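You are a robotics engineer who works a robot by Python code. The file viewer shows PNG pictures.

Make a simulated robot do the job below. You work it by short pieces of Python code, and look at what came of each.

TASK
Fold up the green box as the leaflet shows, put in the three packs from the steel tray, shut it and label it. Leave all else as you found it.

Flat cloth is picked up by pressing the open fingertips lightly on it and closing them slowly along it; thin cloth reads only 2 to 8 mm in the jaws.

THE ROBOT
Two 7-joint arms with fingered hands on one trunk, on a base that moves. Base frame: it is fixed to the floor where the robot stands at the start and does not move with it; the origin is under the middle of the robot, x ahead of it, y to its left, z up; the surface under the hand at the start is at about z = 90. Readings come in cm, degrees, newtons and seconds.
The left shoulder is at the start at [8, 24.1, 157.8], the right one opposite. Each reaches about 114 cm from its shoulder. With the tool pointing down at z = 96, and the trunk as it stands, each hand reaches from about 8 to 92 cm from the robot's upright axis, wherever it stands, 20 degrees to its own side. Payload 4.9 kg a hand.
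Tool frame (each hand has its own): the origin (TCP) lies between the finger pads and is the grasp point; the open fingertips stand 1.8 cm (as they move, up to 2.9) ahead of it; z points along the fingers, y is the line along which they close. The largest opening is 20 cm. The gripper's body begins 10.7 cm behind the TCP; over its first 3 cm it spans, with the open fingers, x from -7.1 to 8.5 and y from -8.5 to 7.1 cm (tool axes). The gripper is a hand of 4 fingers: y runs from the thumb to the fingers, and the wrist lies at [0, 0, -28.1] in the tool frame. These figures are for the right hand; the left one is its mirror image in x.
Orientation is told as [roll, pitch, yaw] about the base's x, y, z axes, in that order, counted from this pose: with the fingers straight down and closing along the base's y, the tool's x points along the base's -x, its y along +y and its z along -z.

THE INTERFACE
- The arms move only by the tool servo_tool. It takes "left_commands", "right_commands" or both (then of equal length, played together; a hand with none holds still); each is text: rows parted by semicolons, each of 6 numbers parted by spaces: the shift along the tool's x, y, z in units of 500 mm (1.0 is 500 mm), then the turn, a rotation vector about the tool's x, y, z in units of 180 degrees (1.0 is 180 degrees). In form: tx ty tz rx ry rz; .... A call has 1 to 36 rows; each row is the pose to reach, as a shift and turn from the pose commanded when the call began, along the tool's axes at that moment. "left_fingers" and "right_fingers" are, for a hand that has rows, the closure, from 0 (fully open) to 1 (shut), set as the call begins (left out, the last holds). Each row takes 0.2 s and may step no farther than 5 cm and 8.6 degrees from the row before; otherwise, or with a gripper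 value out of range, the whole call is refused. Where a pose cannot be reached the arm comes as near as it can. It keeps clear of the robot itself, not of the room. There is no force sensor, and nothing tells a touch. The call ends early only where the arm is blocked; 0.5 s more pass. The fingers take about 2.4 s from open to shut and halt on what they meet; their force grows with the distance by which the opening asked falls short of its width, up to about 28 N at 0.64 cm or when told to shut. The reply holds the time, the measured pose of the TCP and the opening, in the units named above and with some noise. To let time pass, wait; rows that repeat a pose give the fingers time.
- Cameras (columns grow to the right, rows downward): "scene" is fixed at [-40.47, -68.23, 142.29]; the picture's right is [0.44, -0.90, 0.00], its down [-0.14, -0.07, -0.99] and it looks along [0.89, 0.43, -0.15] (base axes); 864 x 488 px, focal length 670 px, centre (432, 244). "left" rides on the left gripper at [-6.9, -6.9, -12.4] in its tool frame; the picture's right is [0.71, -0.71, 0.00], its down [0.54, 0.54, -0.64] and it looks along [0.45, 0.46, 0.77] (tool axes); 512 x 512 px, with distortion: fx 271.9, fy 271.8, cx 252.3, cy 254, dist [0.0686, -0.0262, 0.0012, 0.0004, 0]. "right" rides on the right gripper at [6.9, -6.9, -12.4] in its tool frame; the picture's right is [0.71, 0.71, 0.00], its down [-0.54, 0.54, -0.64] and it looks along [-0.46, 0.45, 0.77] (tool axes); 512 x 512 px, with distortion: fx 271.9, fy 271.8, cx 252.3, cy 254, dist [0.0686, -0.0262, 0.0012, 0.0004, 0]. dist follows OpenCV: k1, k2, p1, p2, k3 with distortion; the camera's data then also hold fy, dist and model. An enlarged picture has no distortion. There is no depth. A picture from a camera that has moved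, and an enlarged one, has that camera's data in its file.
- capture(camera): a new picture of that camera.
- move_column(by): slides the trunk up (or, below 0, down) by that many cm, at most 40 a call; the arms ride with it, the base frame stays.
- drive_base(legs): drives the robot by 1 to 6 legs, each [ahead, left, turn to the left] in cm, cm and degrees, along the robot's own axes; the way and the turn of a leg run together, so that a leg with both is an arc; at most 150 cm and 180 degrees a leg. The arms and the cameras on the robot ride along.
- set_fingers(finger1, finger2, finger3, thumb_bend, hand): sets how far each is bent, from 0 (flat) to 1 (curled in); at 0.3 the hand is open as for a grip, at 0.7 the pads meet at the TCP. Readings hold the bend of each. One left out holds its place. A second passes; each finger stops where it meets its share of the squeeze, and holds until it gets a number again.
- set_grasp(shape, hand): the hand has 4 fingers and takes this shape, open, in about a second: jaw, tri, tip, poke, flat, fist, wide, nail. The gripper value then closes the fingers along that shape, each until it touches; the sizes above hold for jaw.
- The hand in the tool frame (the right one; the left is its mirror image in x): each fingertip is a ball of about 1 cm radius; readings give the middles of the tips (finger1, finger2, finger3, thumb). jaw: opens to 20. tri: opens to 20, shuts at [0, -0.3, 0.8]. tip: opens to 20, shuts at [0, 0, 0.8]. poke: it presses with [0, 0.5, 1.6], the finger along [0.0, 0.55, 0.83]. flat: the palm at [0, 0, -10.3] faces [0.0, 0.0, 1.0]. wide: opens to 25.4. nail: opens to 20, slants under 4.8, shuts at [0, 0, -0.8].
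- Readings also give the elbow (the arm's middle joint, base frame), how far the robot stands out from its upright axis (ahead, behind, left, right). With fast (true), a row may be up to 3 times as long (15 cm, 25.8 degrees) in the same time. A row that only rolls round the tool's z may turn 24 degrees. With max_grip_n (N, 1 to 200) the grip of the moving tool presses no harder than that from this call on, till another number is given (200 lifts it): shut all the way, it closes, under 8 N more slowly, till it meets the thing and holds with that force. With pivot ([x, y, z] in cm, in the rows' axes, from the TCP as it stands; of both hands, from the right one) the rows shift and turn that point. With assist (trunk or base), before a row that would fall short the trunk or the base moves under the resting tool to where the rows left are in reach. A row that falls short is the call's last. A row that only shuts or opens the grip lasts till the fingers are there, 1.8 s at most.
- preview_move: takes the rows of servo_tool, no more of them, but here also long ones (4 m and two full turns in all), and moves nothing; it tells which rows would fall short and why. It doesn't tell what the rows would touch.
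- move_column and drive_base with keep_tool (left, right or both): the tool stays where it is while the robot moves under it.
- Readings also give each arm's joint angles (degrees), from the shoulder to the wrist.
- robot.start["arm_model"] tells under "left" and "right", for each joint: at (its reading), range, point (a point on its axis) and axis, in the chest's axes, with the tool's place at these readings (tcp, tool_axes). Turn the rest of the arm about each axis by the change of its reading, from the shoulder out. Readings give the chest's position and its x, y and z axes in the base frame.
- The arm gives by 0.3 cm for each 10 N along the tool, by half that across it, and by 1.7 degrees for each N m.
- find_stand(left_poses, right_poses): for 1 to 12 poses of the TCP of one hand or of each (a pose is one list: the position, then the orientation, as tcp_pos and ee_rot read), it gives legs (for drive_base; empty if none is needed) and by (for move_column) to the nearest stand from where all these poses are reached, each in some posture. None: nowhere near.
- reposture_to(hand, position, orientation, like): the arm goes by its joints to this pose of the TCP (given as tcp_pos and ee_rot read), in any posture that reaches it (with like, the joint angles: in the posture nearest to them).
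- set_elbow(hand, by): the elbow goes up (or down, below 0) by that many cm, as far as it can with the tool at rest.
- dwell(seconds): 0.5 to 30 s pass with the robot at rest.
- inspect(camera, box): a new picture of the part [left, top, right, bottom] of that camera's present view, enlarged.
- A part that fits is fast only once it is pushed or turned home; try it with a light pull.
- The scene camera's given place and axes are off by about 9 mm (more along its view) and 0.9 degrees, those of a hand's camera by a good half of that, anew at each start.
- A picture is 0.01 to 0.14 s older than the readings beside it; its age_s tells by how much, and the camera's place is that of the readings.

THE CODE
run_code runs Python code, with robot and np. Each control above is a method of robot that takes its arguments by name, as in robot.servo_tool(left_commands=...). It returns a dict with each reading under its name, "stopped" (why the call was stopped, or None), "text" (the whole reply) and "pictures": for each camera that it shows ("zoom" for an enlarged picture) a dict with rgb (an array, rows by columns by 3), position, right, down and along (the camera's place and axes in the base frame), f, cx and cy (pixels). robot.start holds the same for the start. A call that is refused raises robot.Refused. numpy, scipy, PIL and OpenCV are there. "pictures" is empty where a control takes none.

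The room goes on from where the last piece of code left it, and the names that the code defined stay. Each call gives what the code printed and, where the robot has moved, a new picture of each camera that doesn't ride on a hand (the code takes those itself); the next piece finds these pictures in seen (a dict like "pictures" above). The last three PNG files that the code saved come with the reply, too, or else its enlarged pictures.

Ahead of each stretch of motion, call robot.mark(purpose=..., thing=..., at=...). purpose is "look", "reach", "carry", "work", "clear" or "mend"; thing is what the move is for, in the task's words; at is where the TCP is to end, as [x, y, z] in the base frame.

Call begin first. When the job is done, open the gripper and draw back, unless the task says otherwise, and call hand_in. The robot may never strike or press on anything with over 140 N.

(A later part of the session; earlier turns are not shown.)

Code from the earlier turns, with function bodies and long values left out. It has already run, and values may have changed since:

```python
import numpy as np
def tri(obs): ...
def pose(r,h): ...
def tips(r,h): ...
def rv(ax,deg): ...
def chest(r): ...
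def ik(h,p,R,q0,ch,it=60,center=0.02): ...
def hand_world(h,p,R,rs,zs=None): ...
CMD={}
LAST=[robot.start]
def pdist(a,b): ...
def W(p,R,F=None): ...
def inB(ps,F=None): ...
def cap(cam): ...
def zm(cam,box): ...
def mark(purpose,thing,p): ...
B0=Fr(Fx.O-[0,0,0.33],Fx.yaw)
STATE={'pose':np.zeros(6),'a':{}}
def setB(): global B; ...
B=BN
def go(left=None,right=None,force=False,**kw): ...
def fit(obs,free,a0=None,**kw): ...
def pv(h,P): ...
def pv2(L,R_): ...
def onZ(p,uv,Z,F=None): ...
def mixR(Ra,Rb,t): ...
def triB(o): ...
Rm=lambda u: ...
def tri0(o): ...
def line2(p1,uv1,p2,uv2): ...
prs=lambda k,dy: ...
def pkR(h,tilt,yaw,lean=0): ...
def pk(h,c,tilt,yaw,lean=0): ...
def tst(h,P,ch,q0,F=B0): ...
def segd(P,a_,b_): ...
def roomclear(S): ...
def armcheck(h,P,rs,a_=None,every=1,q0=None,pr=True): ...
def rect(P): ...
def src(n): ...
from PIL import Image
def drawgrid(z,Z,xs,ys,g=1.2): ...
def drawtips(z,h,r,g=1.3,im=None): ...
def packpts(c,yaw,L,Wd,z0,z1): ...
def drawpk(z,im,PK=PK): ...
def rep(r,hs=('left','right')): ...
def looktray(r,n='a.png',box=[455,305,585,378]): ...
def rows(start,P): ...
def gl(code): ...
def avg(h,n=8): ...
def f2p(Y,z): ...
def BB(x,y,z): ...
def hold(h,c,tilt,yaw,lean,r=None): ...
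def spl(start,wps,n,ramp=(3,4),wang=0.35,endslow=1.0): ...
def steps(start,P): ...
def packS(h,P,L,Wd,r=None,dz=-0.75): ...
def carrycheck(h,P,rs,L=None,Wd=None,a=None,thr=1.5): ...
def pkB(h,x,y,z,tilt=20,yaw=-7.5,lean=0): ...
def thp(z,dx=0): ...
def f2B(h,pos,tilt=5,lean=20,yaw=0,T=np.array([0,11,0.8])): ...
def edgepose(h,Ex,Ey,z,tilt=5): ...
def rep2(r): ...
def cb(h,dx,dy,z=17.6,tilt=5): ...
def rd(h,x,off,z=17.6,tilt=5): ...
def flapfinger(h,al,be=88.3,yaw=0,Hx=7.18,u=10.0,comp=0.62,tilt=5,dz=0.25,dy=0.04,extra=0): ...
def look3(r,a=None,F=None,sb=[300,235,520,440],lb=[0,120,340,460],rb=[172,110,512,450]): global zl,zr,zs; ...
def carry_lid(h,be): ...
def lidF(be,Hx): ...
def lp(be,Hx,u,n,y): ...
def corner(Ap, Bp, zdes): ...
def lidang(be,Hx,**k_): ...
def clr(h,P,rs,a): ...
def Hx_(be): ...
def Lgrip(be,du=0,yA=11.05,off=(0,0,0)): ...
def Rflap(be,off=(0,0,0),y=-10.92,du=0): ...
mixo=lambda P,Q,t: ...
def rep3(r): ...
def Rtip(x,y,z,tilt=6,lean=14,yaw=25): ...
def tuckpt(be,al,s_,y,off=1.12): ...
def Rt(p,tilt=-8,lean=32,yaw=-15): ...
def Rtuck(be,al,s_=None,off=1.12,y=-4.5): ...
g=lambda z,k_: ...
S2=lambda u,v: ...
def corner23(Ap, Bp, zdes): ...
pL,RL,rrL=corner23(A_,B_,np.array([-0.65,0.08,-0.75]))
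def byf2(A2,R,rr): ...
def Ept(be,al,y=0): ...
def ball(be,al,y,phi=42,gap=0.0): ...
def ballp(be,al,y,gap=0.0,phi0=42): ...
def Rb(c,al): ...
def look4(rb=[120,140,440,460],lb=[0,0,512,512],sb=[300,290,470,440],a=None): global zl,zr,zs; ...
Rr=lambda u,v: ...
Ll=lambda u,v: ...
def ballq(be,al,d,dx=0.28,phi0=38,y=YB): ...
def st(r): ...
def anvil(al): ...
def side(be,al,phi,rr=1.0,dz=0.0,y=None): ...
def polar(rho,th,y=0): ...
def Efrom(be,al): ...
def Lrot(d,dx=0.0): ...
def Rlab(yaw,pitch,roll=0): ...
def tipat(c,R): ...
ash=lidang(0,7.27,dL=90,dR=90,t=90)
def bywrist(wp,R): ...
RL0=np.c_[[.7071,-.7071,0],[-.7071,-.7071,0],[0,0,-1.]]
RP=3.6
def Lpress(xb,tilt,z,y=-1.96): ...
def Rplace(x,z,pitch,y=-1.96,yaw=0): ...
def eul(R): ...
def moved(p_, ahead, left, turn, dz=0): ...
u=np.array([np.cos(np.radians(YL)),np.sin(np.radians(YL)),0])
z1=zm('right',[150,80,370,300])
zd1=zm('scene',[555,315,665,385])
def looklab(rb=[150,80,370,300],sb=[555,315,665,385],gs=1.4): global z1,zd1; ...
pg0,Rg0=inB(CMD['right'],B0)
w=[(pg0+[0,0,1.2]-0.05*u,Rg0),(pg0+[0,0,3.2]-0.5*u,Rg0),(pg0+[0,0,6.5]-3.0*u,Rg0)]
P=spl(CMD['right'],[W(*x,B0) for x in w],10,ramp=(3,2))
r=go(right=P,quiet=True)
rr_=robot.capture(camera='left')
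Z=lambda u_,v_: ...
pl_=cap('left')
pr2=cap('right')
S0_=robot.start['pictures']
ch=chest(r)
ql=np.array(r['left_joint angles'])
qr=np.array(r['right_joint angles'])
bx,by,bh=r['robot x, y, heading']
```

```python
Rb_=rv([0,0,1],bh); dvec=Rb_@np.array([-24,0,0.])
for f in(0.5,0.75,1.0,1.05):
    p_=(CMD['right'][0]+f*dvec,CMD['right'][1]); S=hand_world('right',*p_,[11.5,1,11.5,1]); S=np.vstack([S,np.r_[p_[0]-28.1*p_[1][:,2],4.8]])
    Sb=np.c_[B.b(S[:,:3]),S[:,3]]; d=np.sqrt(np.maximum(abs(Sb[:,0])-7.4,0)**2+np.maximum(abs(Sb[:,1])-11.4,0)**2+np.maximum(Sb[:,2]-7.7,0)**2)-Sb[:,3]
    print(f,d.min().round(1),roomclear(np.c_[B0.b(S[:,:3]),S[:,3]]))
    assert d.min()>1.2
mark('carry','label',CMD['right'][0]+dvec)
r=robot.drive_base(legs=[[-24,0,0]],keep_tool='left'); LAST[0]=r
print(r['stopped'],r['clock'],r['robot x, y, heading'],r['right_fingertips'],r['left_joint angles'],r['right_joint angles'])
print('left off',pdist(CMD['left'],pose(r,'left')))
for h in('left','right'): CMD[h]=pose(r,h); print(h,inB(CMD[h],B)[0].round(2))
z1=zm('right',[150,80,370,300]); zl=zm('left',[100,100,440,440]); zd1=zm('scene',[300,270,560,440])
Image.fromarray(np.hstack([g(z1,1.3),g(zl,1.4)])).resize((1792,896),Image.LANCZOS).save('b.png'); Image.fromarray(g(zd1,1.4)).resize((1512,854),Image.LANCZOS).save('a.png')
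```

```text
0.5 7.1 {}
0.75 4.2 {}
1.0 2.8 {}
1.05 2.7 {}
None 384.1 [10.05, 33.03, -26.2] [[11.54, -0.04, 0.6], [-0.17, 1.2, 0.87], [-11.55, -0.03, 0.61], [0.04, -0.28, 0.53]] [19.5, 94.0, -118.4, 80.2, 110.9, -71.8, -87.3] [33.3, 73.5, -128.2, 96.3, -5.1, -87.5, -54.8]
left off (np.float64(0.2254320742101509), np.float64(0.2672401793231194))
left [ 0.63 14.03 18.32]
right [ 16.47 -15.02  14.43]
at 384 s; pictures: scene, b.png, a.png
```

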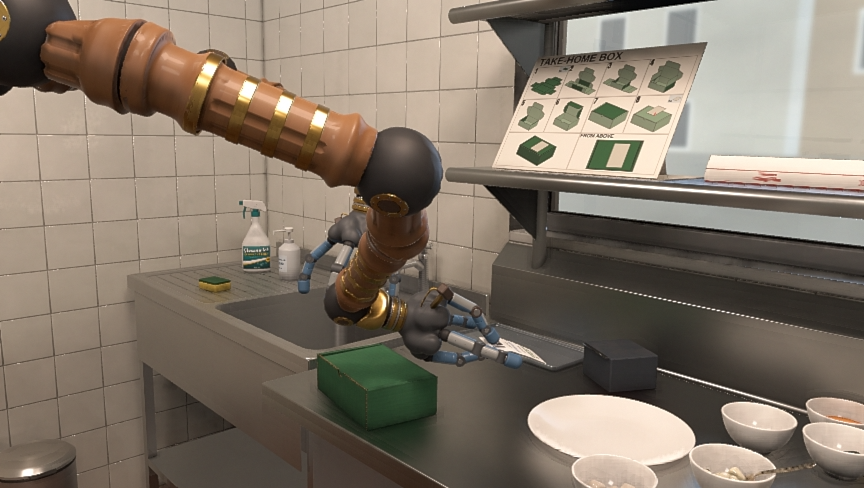

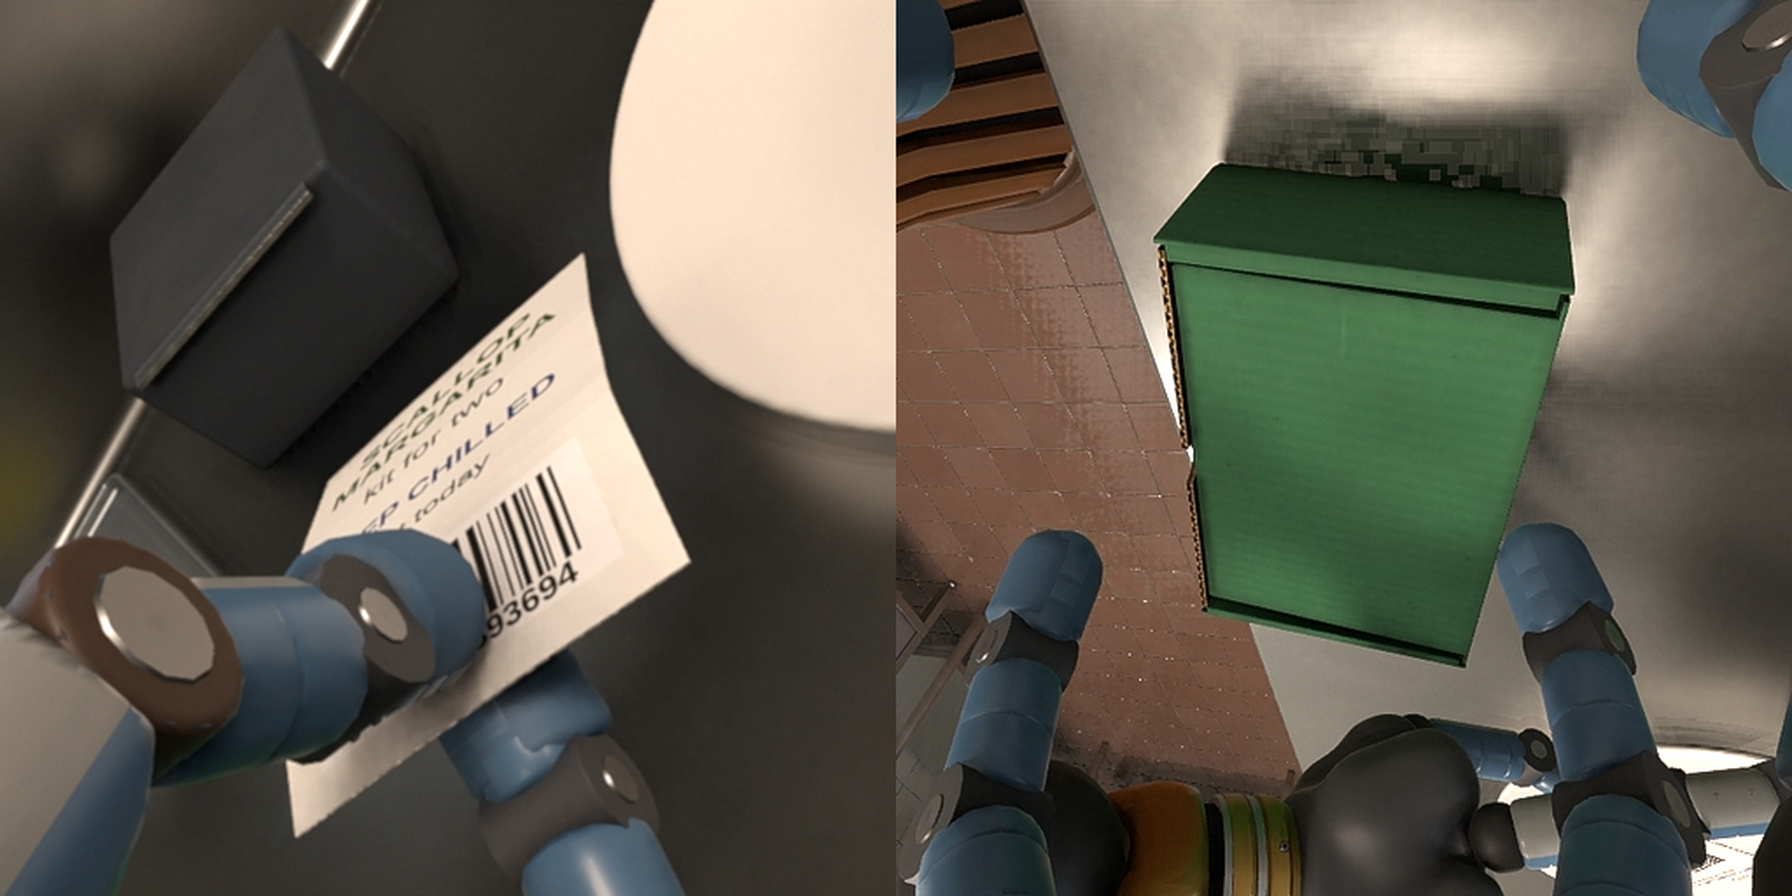

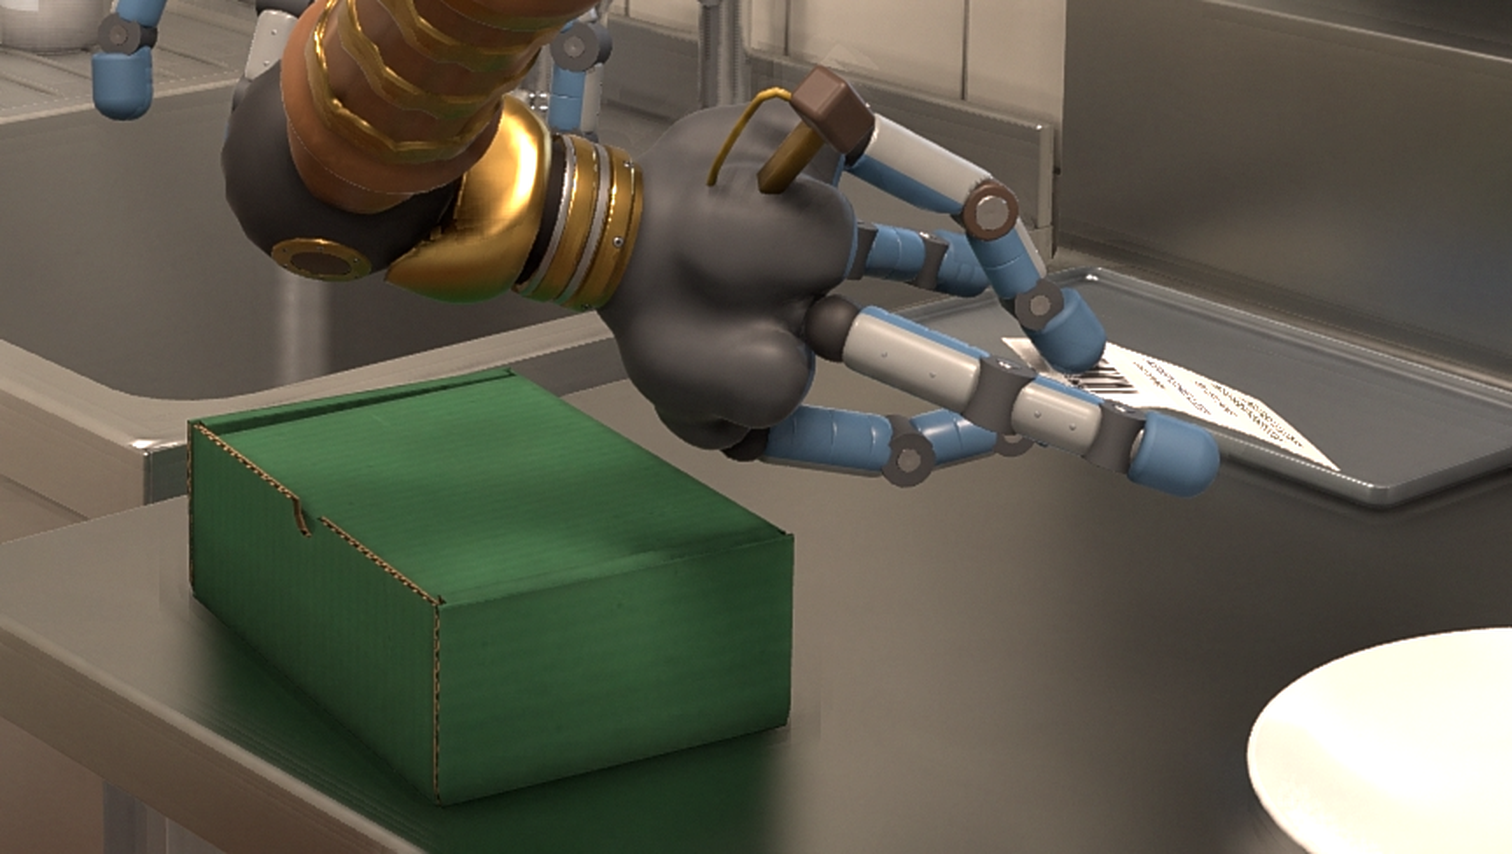

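```python
obs=[(zd1,Z(439,600),'front',-14.5,-11,0),(zd1,Z(438,800),'front',-7.22,-11,0),(zd1,Z(198,424),'front',-14.5,11,0),(zd1,Z(195,593),'front',-7.22,11,0),(zd1,Z(785,533),'back',14.3,-11,0),(zd1,Z(511,372),'back',14.3,11,0),
(zl,Ll(1162,248),'front',-14.5,11,0),(zl,Ll(1204,608),'front',-14.5,-11,0),(zl,Ll(1567,298),'back',14.3,11,0),(zl,Ll(1464,662),'back',14.3,-11,0)]
F,a1=fit(obs,[],ash,store=False); F2,_=fit(obs[:6],[],ash,store=False); F3,_=fit(obs[6:],[],ash,store=False)
pr_,Rr_=pose(r,'right')
for nm,a_,b_ in(('FR',(584,254),(1340,470)),('NL',(296,837),(1001,337)),('FL',(328,480),(1211,375))):
    t=tri([(z1,*Z(*a_)),(zd1,*Z(*b_))]); print(nm,t[1:],'tool',(Rr_.T@(t[0]-pr_)).round(2))
```

```text
pose [-1.31 -3.53  0.01 -5.29 -0.06 -0.13] {} res mm [1.7 1.1 2.5 0.9 0.8 0.4 0.9 0.7 3.2 2.4]
pose [-1.17 -3.42 -0.01 -5.05 -0.01 -0.04] {} res mm [0.5 0.4 2.3 0.4 1.4 0.3]
pose [-1.48 -3.55 -0.01 -5.27 -0.04 -0.1 ] {} res mm [2.3 0.7 1.4 0.9]
FR ([0.08, 0.08],) tool [ 3.93  0.94 10.86]
NL ([0.11, 0.11],) tool [-3.51  0.91 -0.5 ]
FL ([0.22, 0.22],) tool [-2.22 -0.16  7.75]
at 384 s; pictures: none, as the robot has not moved
```

```python
STATE['pose']=np.array([-1.33,-3.52,0,-5.1,0,0]); setB()
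FE=np.array([0.15,0.94,10.86])
def Rfar(x,y,z,pitch=18,yaw=0): R=Rlab(yaw,pitch); return W(np.array([x,y,z])-R@FE,R,B)
hov=Rfar(5.75,-1.96,8.9); p0,R0=inB(CMD['right'],B); ph,Rh=inB(hov,B)
w=[(np.array([6,-10.5,15.2]),mixR(R0,Rh,0.45)),(np.array([-2.6,-3.6,14.3]),mixR(R0,Rh,0.92))]
PR=spl(CMD['right'],[W(*x,B) for x in w]+[hov],16,ramp=(3,4))
Lh=Lpress(6.5,18,17.0,y=5.0)
PL=[CMD['left']]*6+spl(CMD['left'],[Lh],10,ramp=(3,3)); print(steps(CMD['right'],PR),steps(CMD['left'],PL))
def boxd(S):
    Sb=np.c_[B.b(S[:,:3]),S[:,3]]; return (np.sqrt(np.maximum(abs(Sb[:,0])-7.4,0)**2+np.maximum(abs(Sb[:,1])-11.4,0)**2+np.maximum(Sb[:,2]-7.55,0)**2)-Sb[:,3]).min().round(1)
def dd(S,SL): return (np.linalg.norm(S[:,None,:3]-SL[None,:,:3],axis=2)-S[:,None,3]-SL[None,:,3]).min().round(1)
for i in range(0,16):
    S=hand_world('right',*PR[i],[11.5,1.2,11.5,0.4]); SL=hand_world('left',*PL[i],max(RP,rrL-4.2*0.2*i))
    print(i,B.b(PR[i][0]+PR[i][1]@FE).round(1),boxd(S),dd(S,SL))
td=Rfar(5.75,-1.96,7.4); S=hand_world('right',*td,[11.5,1.2,11.5,0.4]); print('touchdown',boxd(S),dd(S,hand_world('left',*Lpress(4,18,8.8),RP)))
print(pv2(PL+[Lpress(4,18,9)],PR+[td]))
```

```text
[2.1 1.4] [1.4 0.6]
0 [ 25.6 -17.8  10.2] 2.6 9.4
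1 [ 24.7 -17.3  10.3] 2.4 10.0
2 [ 23.3 -16.6  10.4] 2.1 10.2
3 [ 21.5 -15.7  10.5] 2.0 9.5
4 [ 19.7 -14.7  10.7] 2.1 8.6
5 [ 17.9 -13.6  10.8] 2.3 7.9
6 [ 16.2 -12.5  10.9] 2.4 6.9
7 [ 14.5 -11.1  11. ] 2.5 5.7
8 [12.8 -9.7 11.1] 2.6 4.2
9 [11.2 -8.2 11.1] 2.5 2.3
10 [ 9.7 -6.6 10.9] 2.3 0.9
11 [ 8.3 -5.  10.5] 1.9 1.9
12 [ 7.2 -3.8  9.9] 1.6 3.1
13 [ 6.5 -2.9  9.4] 1.4 4.1
14 [ 6.  -2.3  9.1] 1.3 5.1
15 [ 5.8 -2.   8.9] 1.2 5.7
touchdown -0.2 1.4
every row is in reach
at 384 s; pictures: scene
```

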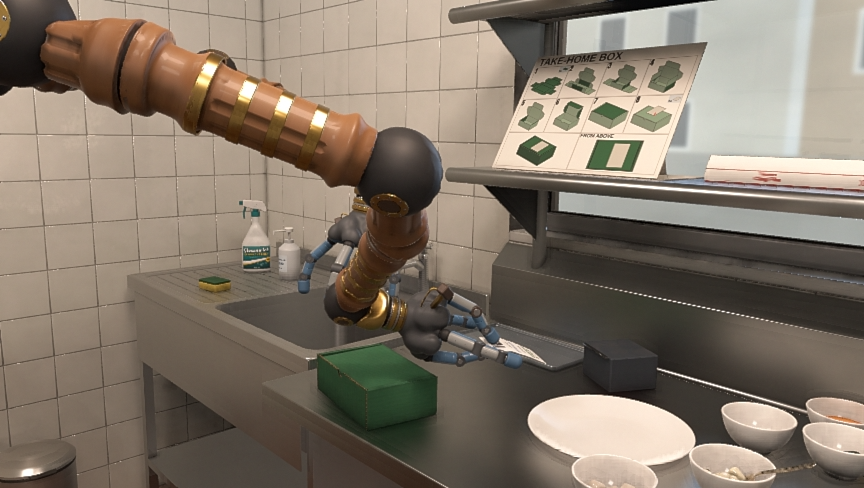

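```python
def ontool(z,uv,x):
    o=Rr_.T@(z['position']-pr_); d=Rr_.T@(z['along']+z['right']*(uv[0]-z['cx'])/z['f']+z['down']*(uv[1]-z['cy'])/z['f']); return (o+d*(x-o[0])/d[0]).round(2)
for nm,uv,x in(('f2 PIP',(908,459),1.35),('f2 DIP',(1010,436),1.35),('th PIP',(992,212),1.4),('th DIP',(1040,305),1.35),('th tip front',(1107,335),0),('th tip low',(1078,371),0),('lobe',(720,448),0),('NL',(1001,337),-3.6),('FL',(1211,375),-3.6)): print(nm,ontool(zd1,Z(*uv),x))
S=hand_world('right',np.zeros(3),np.eye(3),[11.5,1.2,11.5,0.4]); print(S[(abs(S[:,0])<0.1)&(S[:,1]>0.5)].round(1))
```

```text
f2 PIP [ 1.35  5.26 -4.61]
f2 DIP [ 1.35  3.48 -1.06]
th PIP [ 1.4  -4.39 -4.64]
th DIP [ 1.35 -1.54 -1.63]
th tip front [ 0.   -0.84  1.95]
th tip low [0.   0.76 1.3 ]
lobe [  0.     6.91 -11.19]
NL [-3.6   1.01 -0.53]
FL [-3.6   0.32  8.4 ]
[[  0.    5.5 -11.    1.4]
 [  0.    5.5  -9.9   1.4]
 [  0.    5.5  -8.7   1.4]
 [  0.    5.5  -7.6   1.4]
 [  0.    5.5  -6.5   1.4]
 [  0.    5.5  -5.3   1.4]
 [  0.    5.5  -4.2   1.3]
 [  0.    4.9  -3.4   1.3]
 [  0.    4.2  -2.6   1.3]
 [  0.    3.6  -1.8   1.3]
 [  0.    3.   -1.    1.2]
 [  0.    2.4  -0.4   1.2]
 [  0.    1.8   0.2   1.2]
 [  0.    1.2   0.8   1.2]
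 [  0.    4.2 -13.6   2.9]]
at 384 s; pictures: none, as the robot has not moved
```

```python
PT=23
hov=Rfar(5.75,-1.96,8.6,PT); p0,R0=inB(CMD['right'],B); ph,Rh=inB(hov,B); print(ph.round(2))
w=[(np.array([5,-11.8,15.2]),mixR(R0,Rh,0.4)),(np.array([-2.8,-4.6,14.5]),mixR(R0,Rh,0.88))]
PR=spl(CMD['right'],[W(*x,B) for x in w]+[hov],16,ramp=(3,4)); print(steps(CMD['right'],PR))
SL=hand_world('left',*CMD['left'],rrL); o_=[]
for i in range(0,16):
    S=hand_world('right',*PR[i],[11.5,1.2,11.5,0.4]); o_.append((boxd(S),dd(S,SL))); print(i,B.b(PR[i][0]+PR[i][1]@FE).round(1),o_[-1])
print(pv('right',PR))
```

```text
[-3.88 -1.81 13.71]
[2.1 1.6]
0 [ 25.5 -17.9  10.2] (np.float64(2.7), np.float64(9.4))
1 [ 24.5 -17.6  10.3] (np.float64(2.5), np.float64(9.9))
2 [ 23.  -17.2  10.3] (np.float64(2.3), np.float64(9.8))
3 [ 21.1 -16.5  10.4] (np.float64(2.3), np.float64(8.9))
4 [ 19.1 -15.8  10.5] (np.float64(2.4), np.float64(7.8))
5 [ 17.2 -15.   10.6] (np.float64(2.5), np.float64(6.8))
6 [ 15.3 -14.   10.6] (np.float64(2.6), np.float64(5.9))
7 [ 13.4 -12.8  10.6] (np.float64(2.7), np.float64(5.2))
8 [ 11.6 -11.4  10.5] (np.float64(2.7), np.float64(4.4))
9 [10.  -9.8 10.4] (np.float64(2.7), np.float64(4.3))
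10 [ 8.6 -8.  10.1] (np.float64(2.6), np.float64(3.0))
11 [ 7.4 -6.1  9.7] (np.float64(2.4), np.float64(1.7))
12 [ 6.6 -4.5  9.3] (np.float64(2.4), np.float64(1.2))
13 [ 6.2 -3.2  9. ] (np.float64(2.2), np.float64(1.2))
14 [ 5.9 -2.4  8.7] (np.float64(2.1), np.float64(1.5))
15 [ 5.8 -2.   8.6] (np.float64(2.0), np.float64(1.7))
every row is in reach
at 384 s; pictures: scene
```

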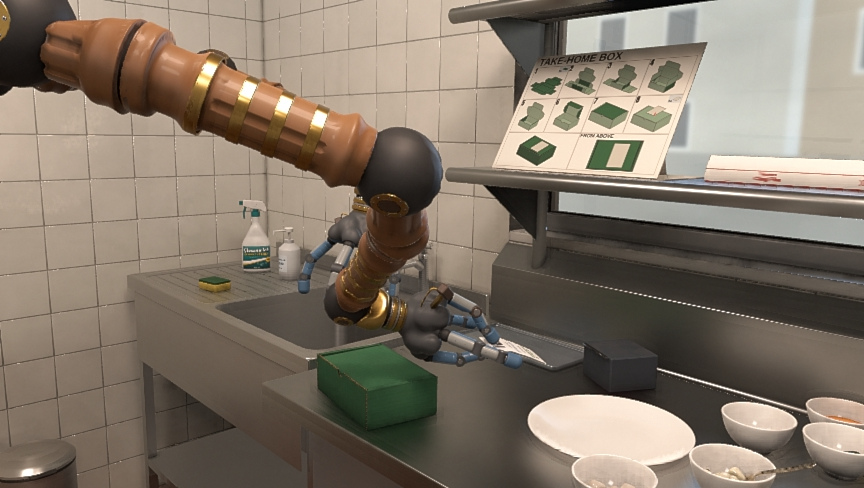

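```python
LH=W(np.array([7.2,11.5,20.0]),rv([0,1,0],4)@RL0,B)
PL=[CMD['left']]*3+spl(CMD['left'],[LH],13,ramp=(3,4))
o_=[dd(hand_world('right',*PR[i],[11.5,1.2,11.5,0.4]),hand_world('left',*PL[i],max(7.0,rrL-0.84*i))) for i in range(16)]; print(o_)
assert min(o_)>2.0
mark('carry','label',hov[0])
r=go(left=PL,right=PR,lf=1-2*(7.0-1)/20,max_grip_n=10,quiet=True); print(r['stopped'],r['clock'],r['right_fingertips'],r['right_joint angles']); st(r)
def looklab2(rb=[150,80,370,300],lb=[130,130,430,430],sb=[300,290,470,410],gs=1.4):
    global z1,zl,zd1
    z1=zm('right',rb); zl=zm('left',lb); zd1=zm('scene',sb)
    Image.fromarray(np.hstack([g(z1,1.3),g(zl,1.3)])).resize((1792,896),Image.LANCZOS).save('b.png'); Image.fromarray(g(zd1,gs)).resize((1512,854),Image.LANCZOS).save('a.png')
looklab2(rb=[120,60,400,340])
```

```text
[np.float64(9.4), np.float64(10.1), np.float64(10.6), np.float64(9.9), np.float64(8.9), np.float64(7.9), np.float64(6.9), np.float64(6.2), np.float64(5.4), np.float64(3.6), np.float64(2.8), np.float64(3.1), np.float64(4.1), np.float64(5.2), np.float64(6.0), np.float64(6.4)]
None 387.8 [[11.54, -0.04, 0.6], [-0.13, 1.29, 0.94], [-11.55, -0.03, 0.61], [0.04, -0.28, 0.53]] [28.4, 69.3, -135.4, 118.4, -12.4, -101.0, -57.1]
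left [[2.14, 16.27, 19.7], [2.13, 6.47, 19.58], [12.03, 6.56, 19.0], [11.94, 16.5, 18.95]] [-0.1  -0.03  0.13] (array([ 7.2,  1.9, -4.5]), array([-0.13, -0.02, -0.15]))
right [[-3.61, -13.43, 13.57], [-3.77, -1.76, 12.23], [-3.53, 9.66, 13.6], [-3.54, -1.93, 13.84]] [-0.26 -0.08  0.08] (array([ 9.1,  5.5, -1.7]), array([-0.06,  0.12,  0.12]))
at 388 s; pictures: scene, b.png, a.png
```

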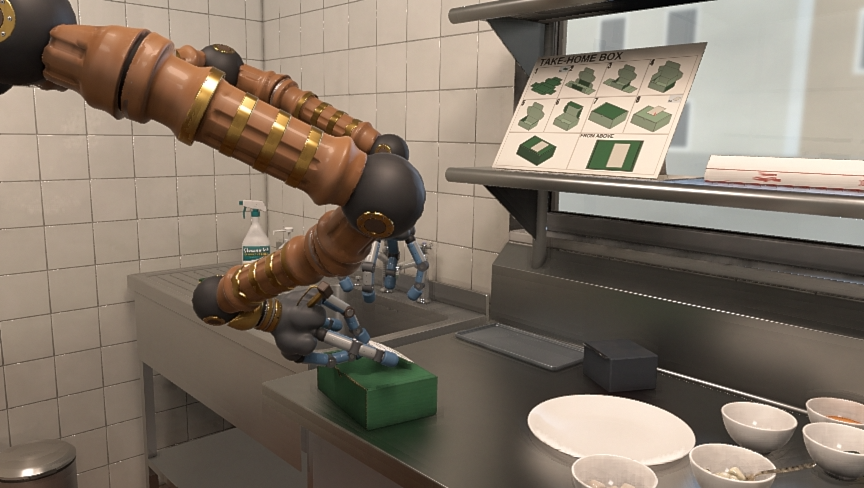

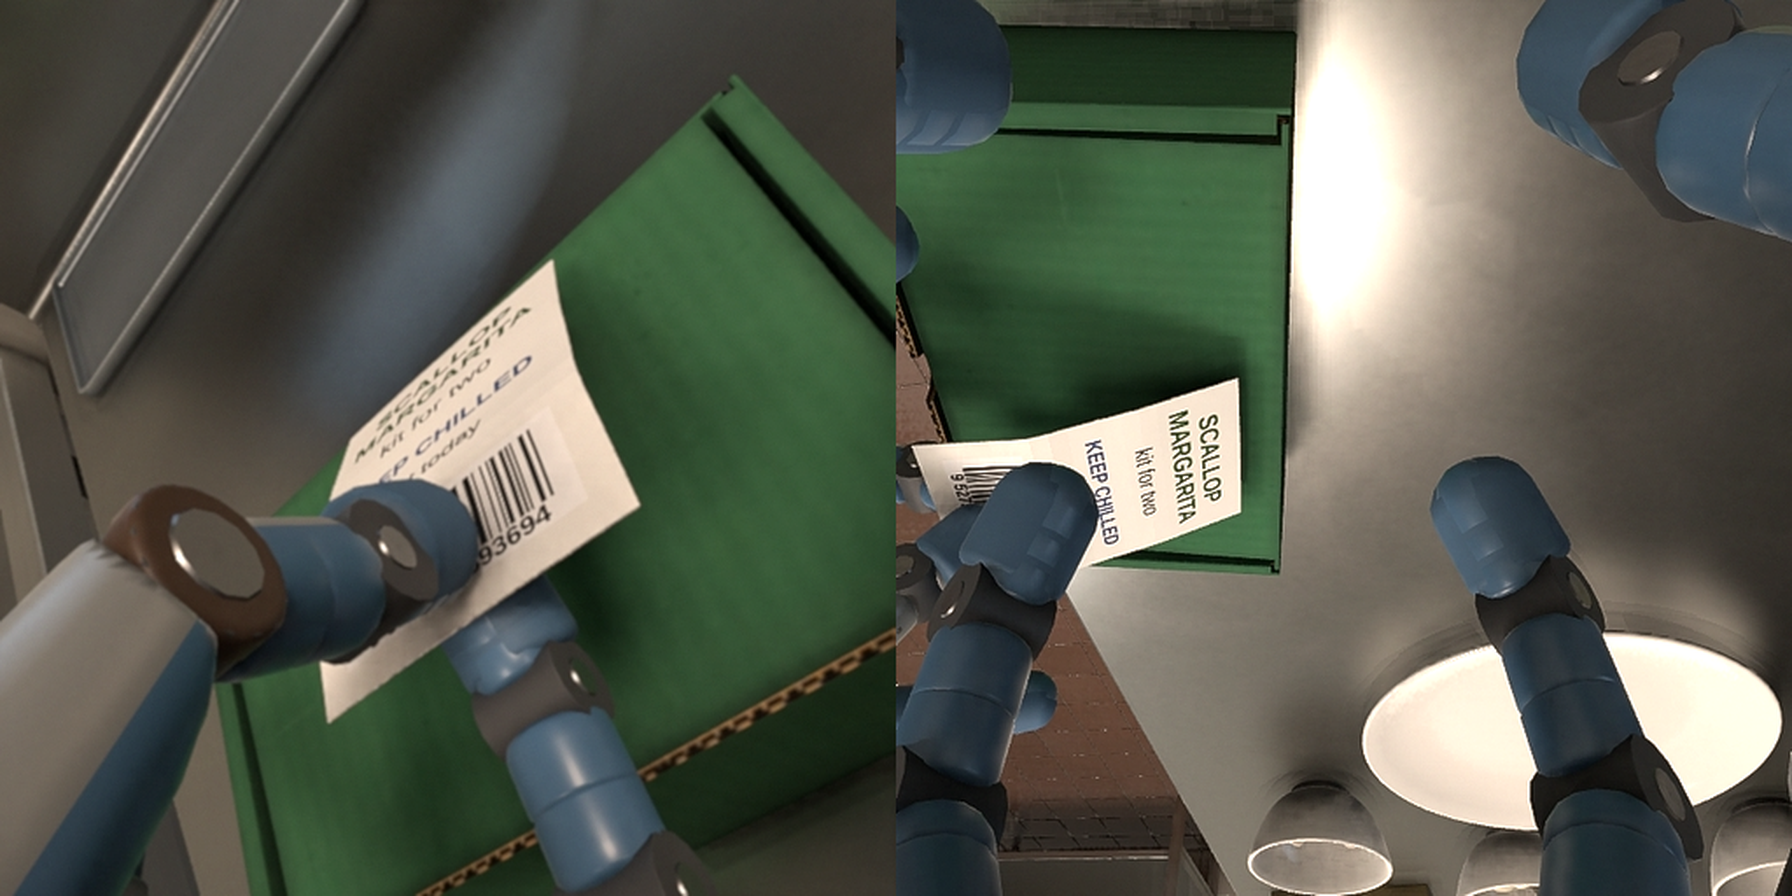

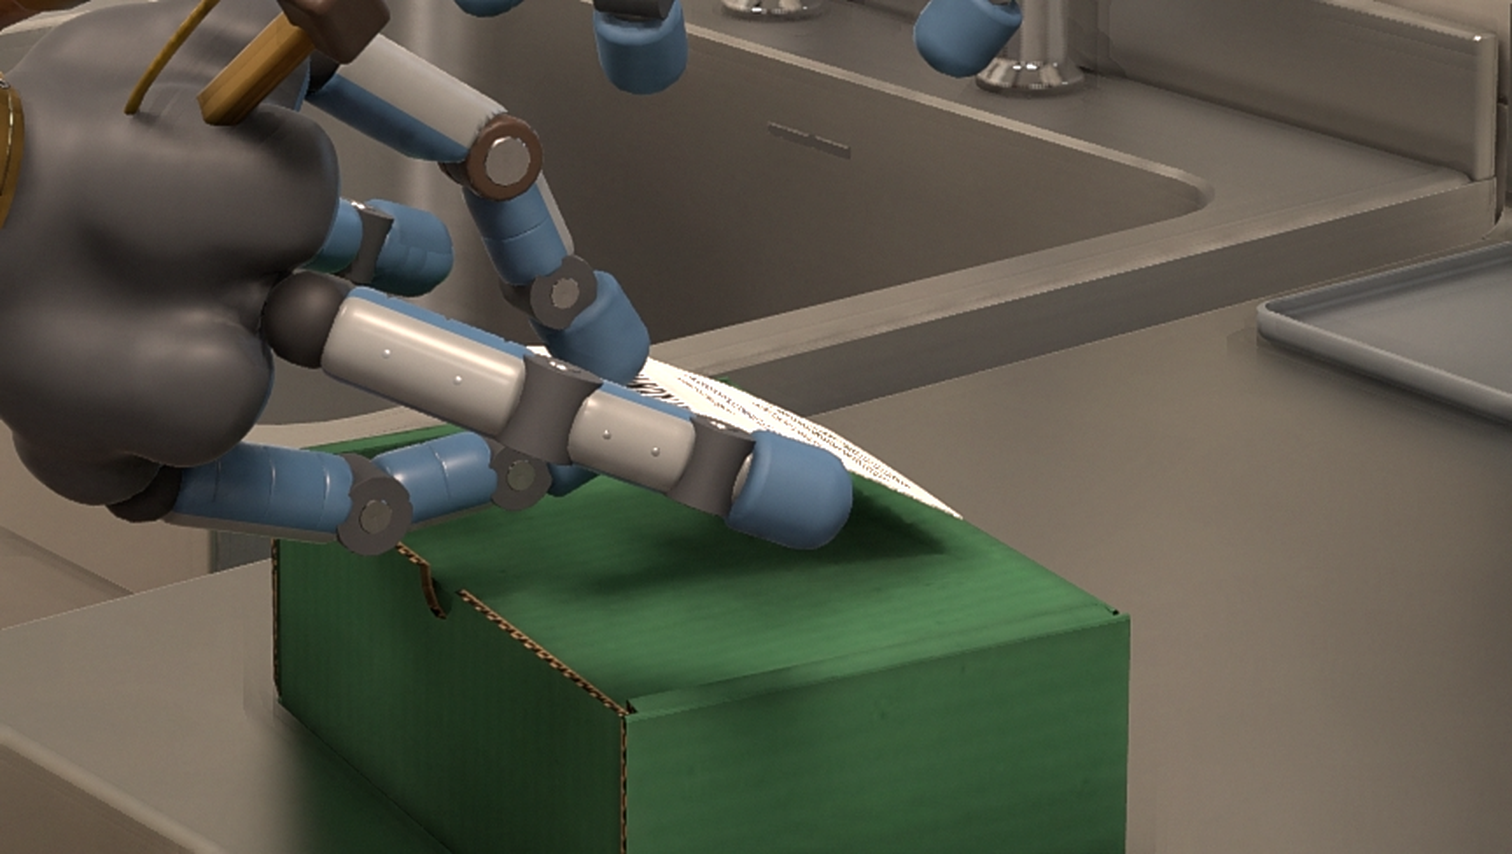

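```python
pts={'FR':[(z1,Rr(553,261)),(zl,Ll(1241,513)),(zd1,Z(963,519))],'FL':[(z1,Rr(348,440)),(zl,Ll(1239,378))],'NL':[(z1,Rr(328,723)),(zl,Ll(913,446))],'jointL':[(zl,Ll(1030,438))],
'boxBR':[(z1,Rr(733,78)),(zl,Ll(1279,573)),(zd1,Z(1129,617))]}
for k_,v in pts.items():
    if len(v)>1: print(k_,triB(v))
print('FR R+S',triB([pts['FR'][0],pts['FR'][2]]),'L+S',triB(pts['FR'][1:]),'R+L',triB(pts['FR'][:2]))
for z,uv in pts['boxBR']: print('BR',onZ(z,uv,7.55).round(2))
print('BL',onZ(zl,Ll(1295,108),7.55).round(2),'hinge',onZ(z1,Rr(640,170),7.5).round(2),onZ(z1,Rr(300,490),7.5).round(2),'front',onZ(z1,Rr(680,755),7.5).round(2),onZ(z1,Rr(880,640),7.5).round(2),onZ(z1,Rr(440,882),7.5).round(2))
print('NR',onZ(z1,Rr(640,506),13.0).round(2))
```

```text
FR (array([ 5.67, -5.65,  8.73]), ([0.1, 0.04, 0.1],))
FL (array([5.77, 2.09, 9.09]), ([0.06, 0.06],))
NL (array([-4.68,  1.99, 13.05]), ([0.04, 0.04],))
boxBR (array([  7.34, -11.39,   7.53]), ([0.14, 0.09, 0.1],))
FR R+S (array([ 5.76, -5.59,  8.66]), ([0.08, 0.08],)) L+S (array([ 5.62, -5.75,  8.67]), ([0.01, 0.01],)) R+L (array([ 5.66, -5.6 ,  8.83]), ([0.03, 0.03],))
BR [  7.53 -11.37   7.55]
BR [  7.25 -11.34   7.55]
BR [  7.19 -11.67   7.55]
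BL [ 7.46 11.55  7.55] hinge [ 7.48 -8.46  7.5 ] [7.54 5.69 7.5 ] front [-6.89 -2.49  7.5 ] [-6.82 -7.03  7.5 ] [-6.75  4.62  7.5 ]
NR [-4.82 -5.72 13.  ]
at 388 s; pictures: none, as the robot has not moved
```

```python
p0,R0=inB(CMD['right'],B)
a_=W(p0+[0.0,-0.12,-1.4],R0,B); b_=W(p0+[0.35,-0.12,-1.7],R0,B)
PR=spl(CMD['right'],[a_],6,ramp=(1,2))+[a_]*5+spl(a_,[b_],5,ramp=(1,2))+[b_]*2
XB=4.55+RP*np.sqrt(2)
PL=spl(CMD['left'],[Lpress(XB,1.5,16.0,y=3.0),Lpress(XB,0,12.6,y=-1.6),Lpress(XB,0,10.6)],11,ramp=(2,2))+spl(Lpress(XB,0,10.6),[Lpress(XB,0,8.65)],5,ramp=(0,3))+[Lpress(XB,0,8.65)]*2
print(len(PL),len(PR),steps(CMD['left'],PL))
o_=[]
for i in range(18):
    rr=max(RP,7.0-0.84*i); S=hand_world('right',*PR[i],[11.5,1.2,11.5,0.4]); SL=hand_world('left',*PL[i],rr); o_.append(dd(S,SL))
    print(i,B.b(PL[i][0]+PL[i][1]@[0,rr,.8]).round(2),o_[-1],boxd(S))
assert min(o_)>1.5
mark('work','label on the lid',PL[-1][0])
r=go(left=PL,right=PR,lf=1-2*(RP-1)/20,quiet=True); print(r['stopped'],r['clock'],r['right_fingertips'],r['left_fingertips']); st(r)
looklab2(rb=[120,60,400,340],lb=[60,100,400,440])
```

```text
18 18 [2.  0.5]
0 [ 2.2   5.98 19.34] 6.6 1.9
1 [ 2.78  5.44 18.89] 7.1 1.6
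2 [ 3.36  4.32 18.22] 6.6 1.3
3 [ 3.95  3.16 17.52] 6.5 1.0
4 [ 4.53  1.97 16.79] 6.3 0.8
5 [ 4.55  0.15 16.  ] 5.7 0.7
6 [ 4.55 -1.68 15.1 ] 5.4 0.7
7 [ 4.55 -3.23 13.96] 5.4 0.7
8 [ 4.55 -4.2  12.46] 5.2 0.7
9 [ 4.55 -4.44 11.24] 5.0 0.7
10 [ 4.55 -4.51 10.6 ] 4.9 0.7
11 [ 4.55 -4.51 10.04] 4.8 0.6
12 [ 4.55 -4.51  9.49] 4.7 0.5
13 [ 4.55 -4.51  9.07] 4.5 0.4
14 [ 4.55 -4.51  8.79] 4.5 0.3
15 [ 4.55 -4.51  8.65] 4.4 0.3
16 [ 4.55 -4.51  8.65] 4.4 0.3
17 [ 4.55 -4.51  8.65] 4.4 0.3
None 392.3 [[11.54, -0.04, 0.6], [-0.13, 1.29, 0.94], [-11.55, -0.03, 0.61], [0.04, -0.28, 0.53]] [[-3.55, -0.06, 0.81], [0.05, 3.51, 0.78], [3.64, -0.01, 0.81], [0.02, -3.57, 0.75]]
left [[4.7, 0.64, 9.04], [4.72, -4.43, 9.06], [9.75, -4.48, 9.0], [9.7, 0.6, 9.06]] [0.08 0.04 0.38] (array([ -4.9,  -3. , -12.5]), array([-0.04, -0.21,  0.  ]))
right [[-3.26, -13.44, 11.77], [-3.42, -1.76, 10.43], [-3.17, 9.65, 11.8], [-3.19, -1.94, 12.04]] [-0.26  0.04 -0.02] (array([10.1, -2.4,  4.4]), array([-0.06,  0.12,  0.12]))
at 392 s; pictures: scene, b.png, a.png
```

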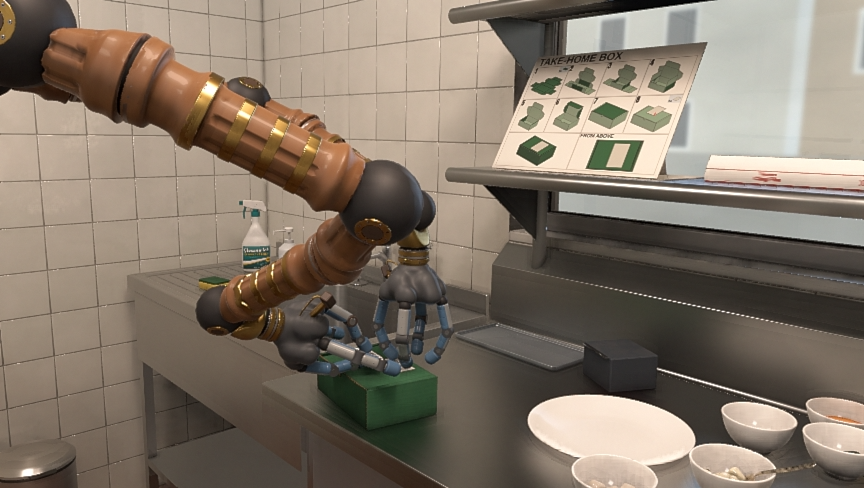

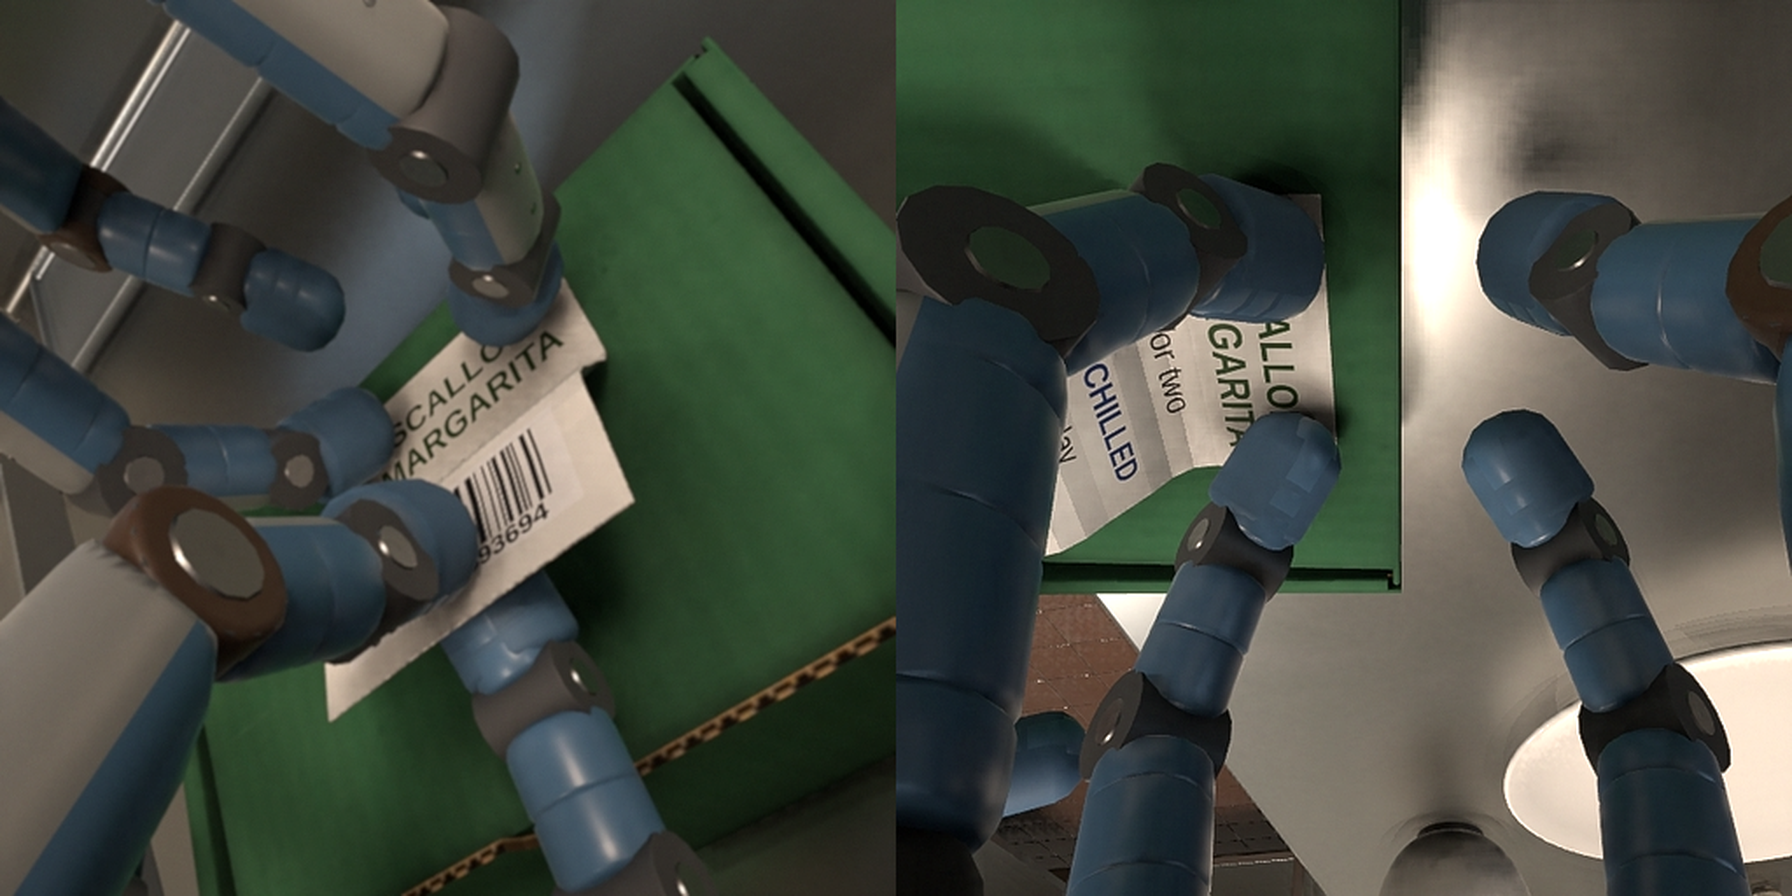

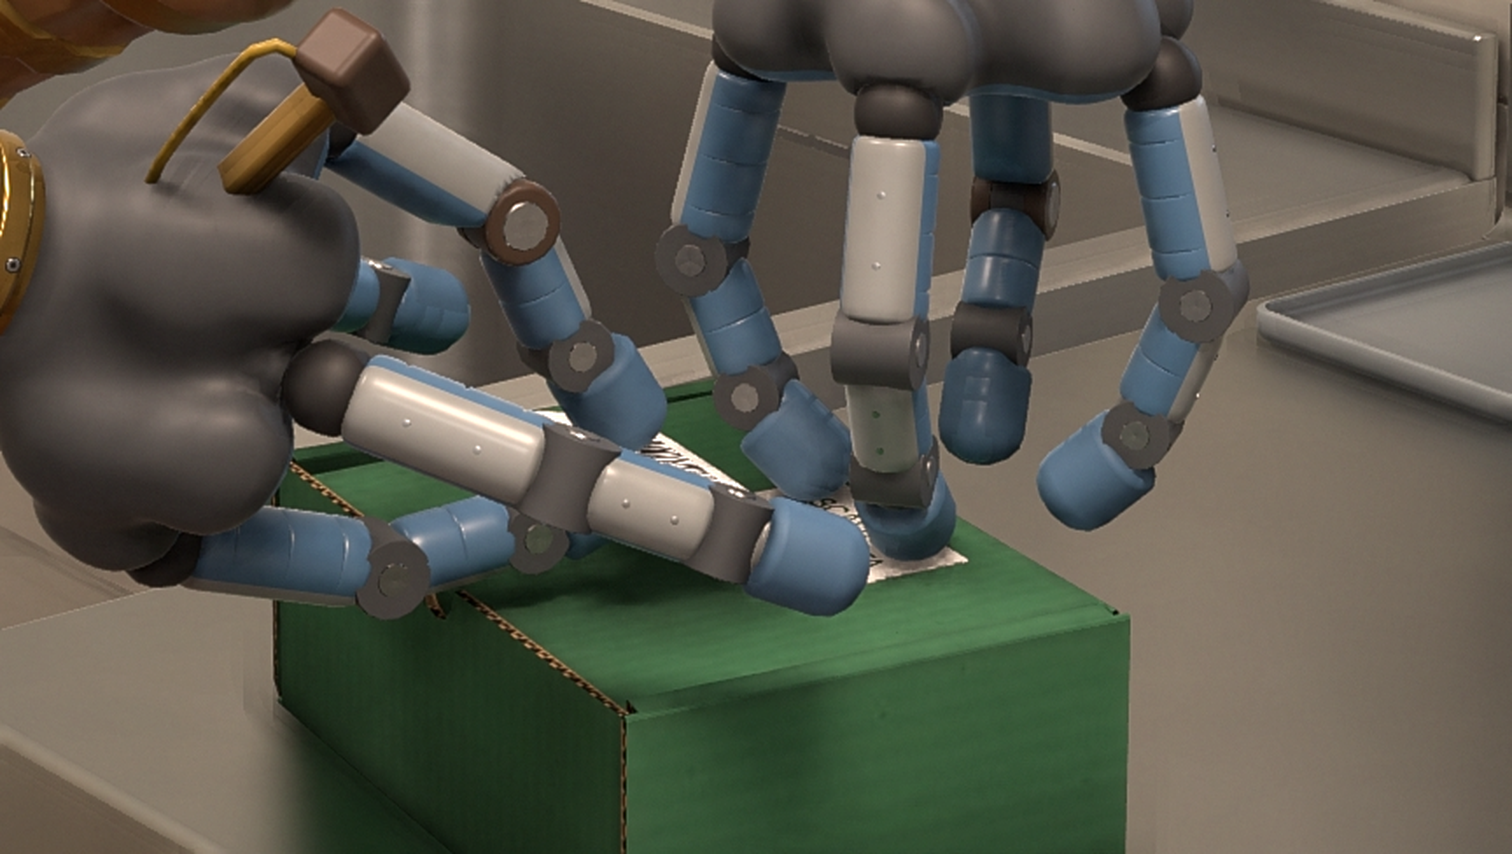

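```python
print('FL',onZ(zl,Ll(1320,194),7.5).round(2),'edge',onZ(zl,Ll(1335,415),7.5).round(2),'FR',onZ(zd1,Z(968,560),7.5).round(2),'jointR',onZ(z1,Rr(606,359),7.45).round(2),onZ(zl,Ll(1195,467),7.45).round(2))
p0,R0=inB(CMD['right'],B)
w=[(p0+[-0.1,0,0.45],R0),(p0+[-2.2,0,0.6],R0),(p0+[-6.5,0,1.2],Rlab(0,27))]
PR=spl(CMD['right'],[W(*w[0],B)],2,ramp=(0,1))+spl(W(*w[0],B),[W(*x,B) for x in w[1:]],8,ramp=(2,2)); print(steps(CMD['right'],PR),pv('right',PR))
print([boxd(hand_world('right',*p_,[11.5,1.8,11.5,1.8])) for p_ in PR])
mark('clear','label',PR[-1][0])
r=go(right=PR,rf=0.92,quiet=True); print(r['stopped'],r['clock'],r['right_fingertips'],r['right_joint angles']); st(r)
looklab2(rb=[120,40,400,320],lb=[60,100,400,440])
```

```text
FL [5.71 1.93 7.5 ] edge [ 5.65 -3.85  7.5 ] FR [ 5.76 -5.78  7.5 ] jointR [ 1.93 -5.68  7.45] [ 1.81 -5.71  7.45]
[1.1 1. ] every row is in reach
[np.float64(0.2), np.float64(0.3), np.float64(0.5), np.float64(0.7), np.float64(1.2), np.float64(1.7), np.float64(2.2), np.float64(2.7), np.float64(3.2), np.float64(3.4)]
None 394.8 [[14.58, 0.0, -1.28], [0.02, 1.88, 0.82], [-14.37, 0.02, -1.15], [0.0, -1.74, 0.86]] [31.1, 64.6, -136.0, 124.3, -14.0, -105.3, -61.2]
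left [[4.6, 0.65, 9.07], [4.46, -4.5, 9.09], [9.7, -4.54, 9.0], [9.65, 0.54, 9.06]] [ 0.03 -0.01  0.38] (array([ -1.7,   0.6, -12.6]), array([-0.  , -0.25,  0.  ]))
right [[-11.32, -16.48, 13.65], [-10.32, -1.92, 11.03], [-11.27, 12.47, 13.58], [-8.65, -1.89, 14.24]] [-0.18  0.03 -0.13] (array([ 8.9, -2.3, 10.3]), array([-0.  ,  0.12, -0.06]))
at 395 s; pictures: scene, b.png, a.png
```

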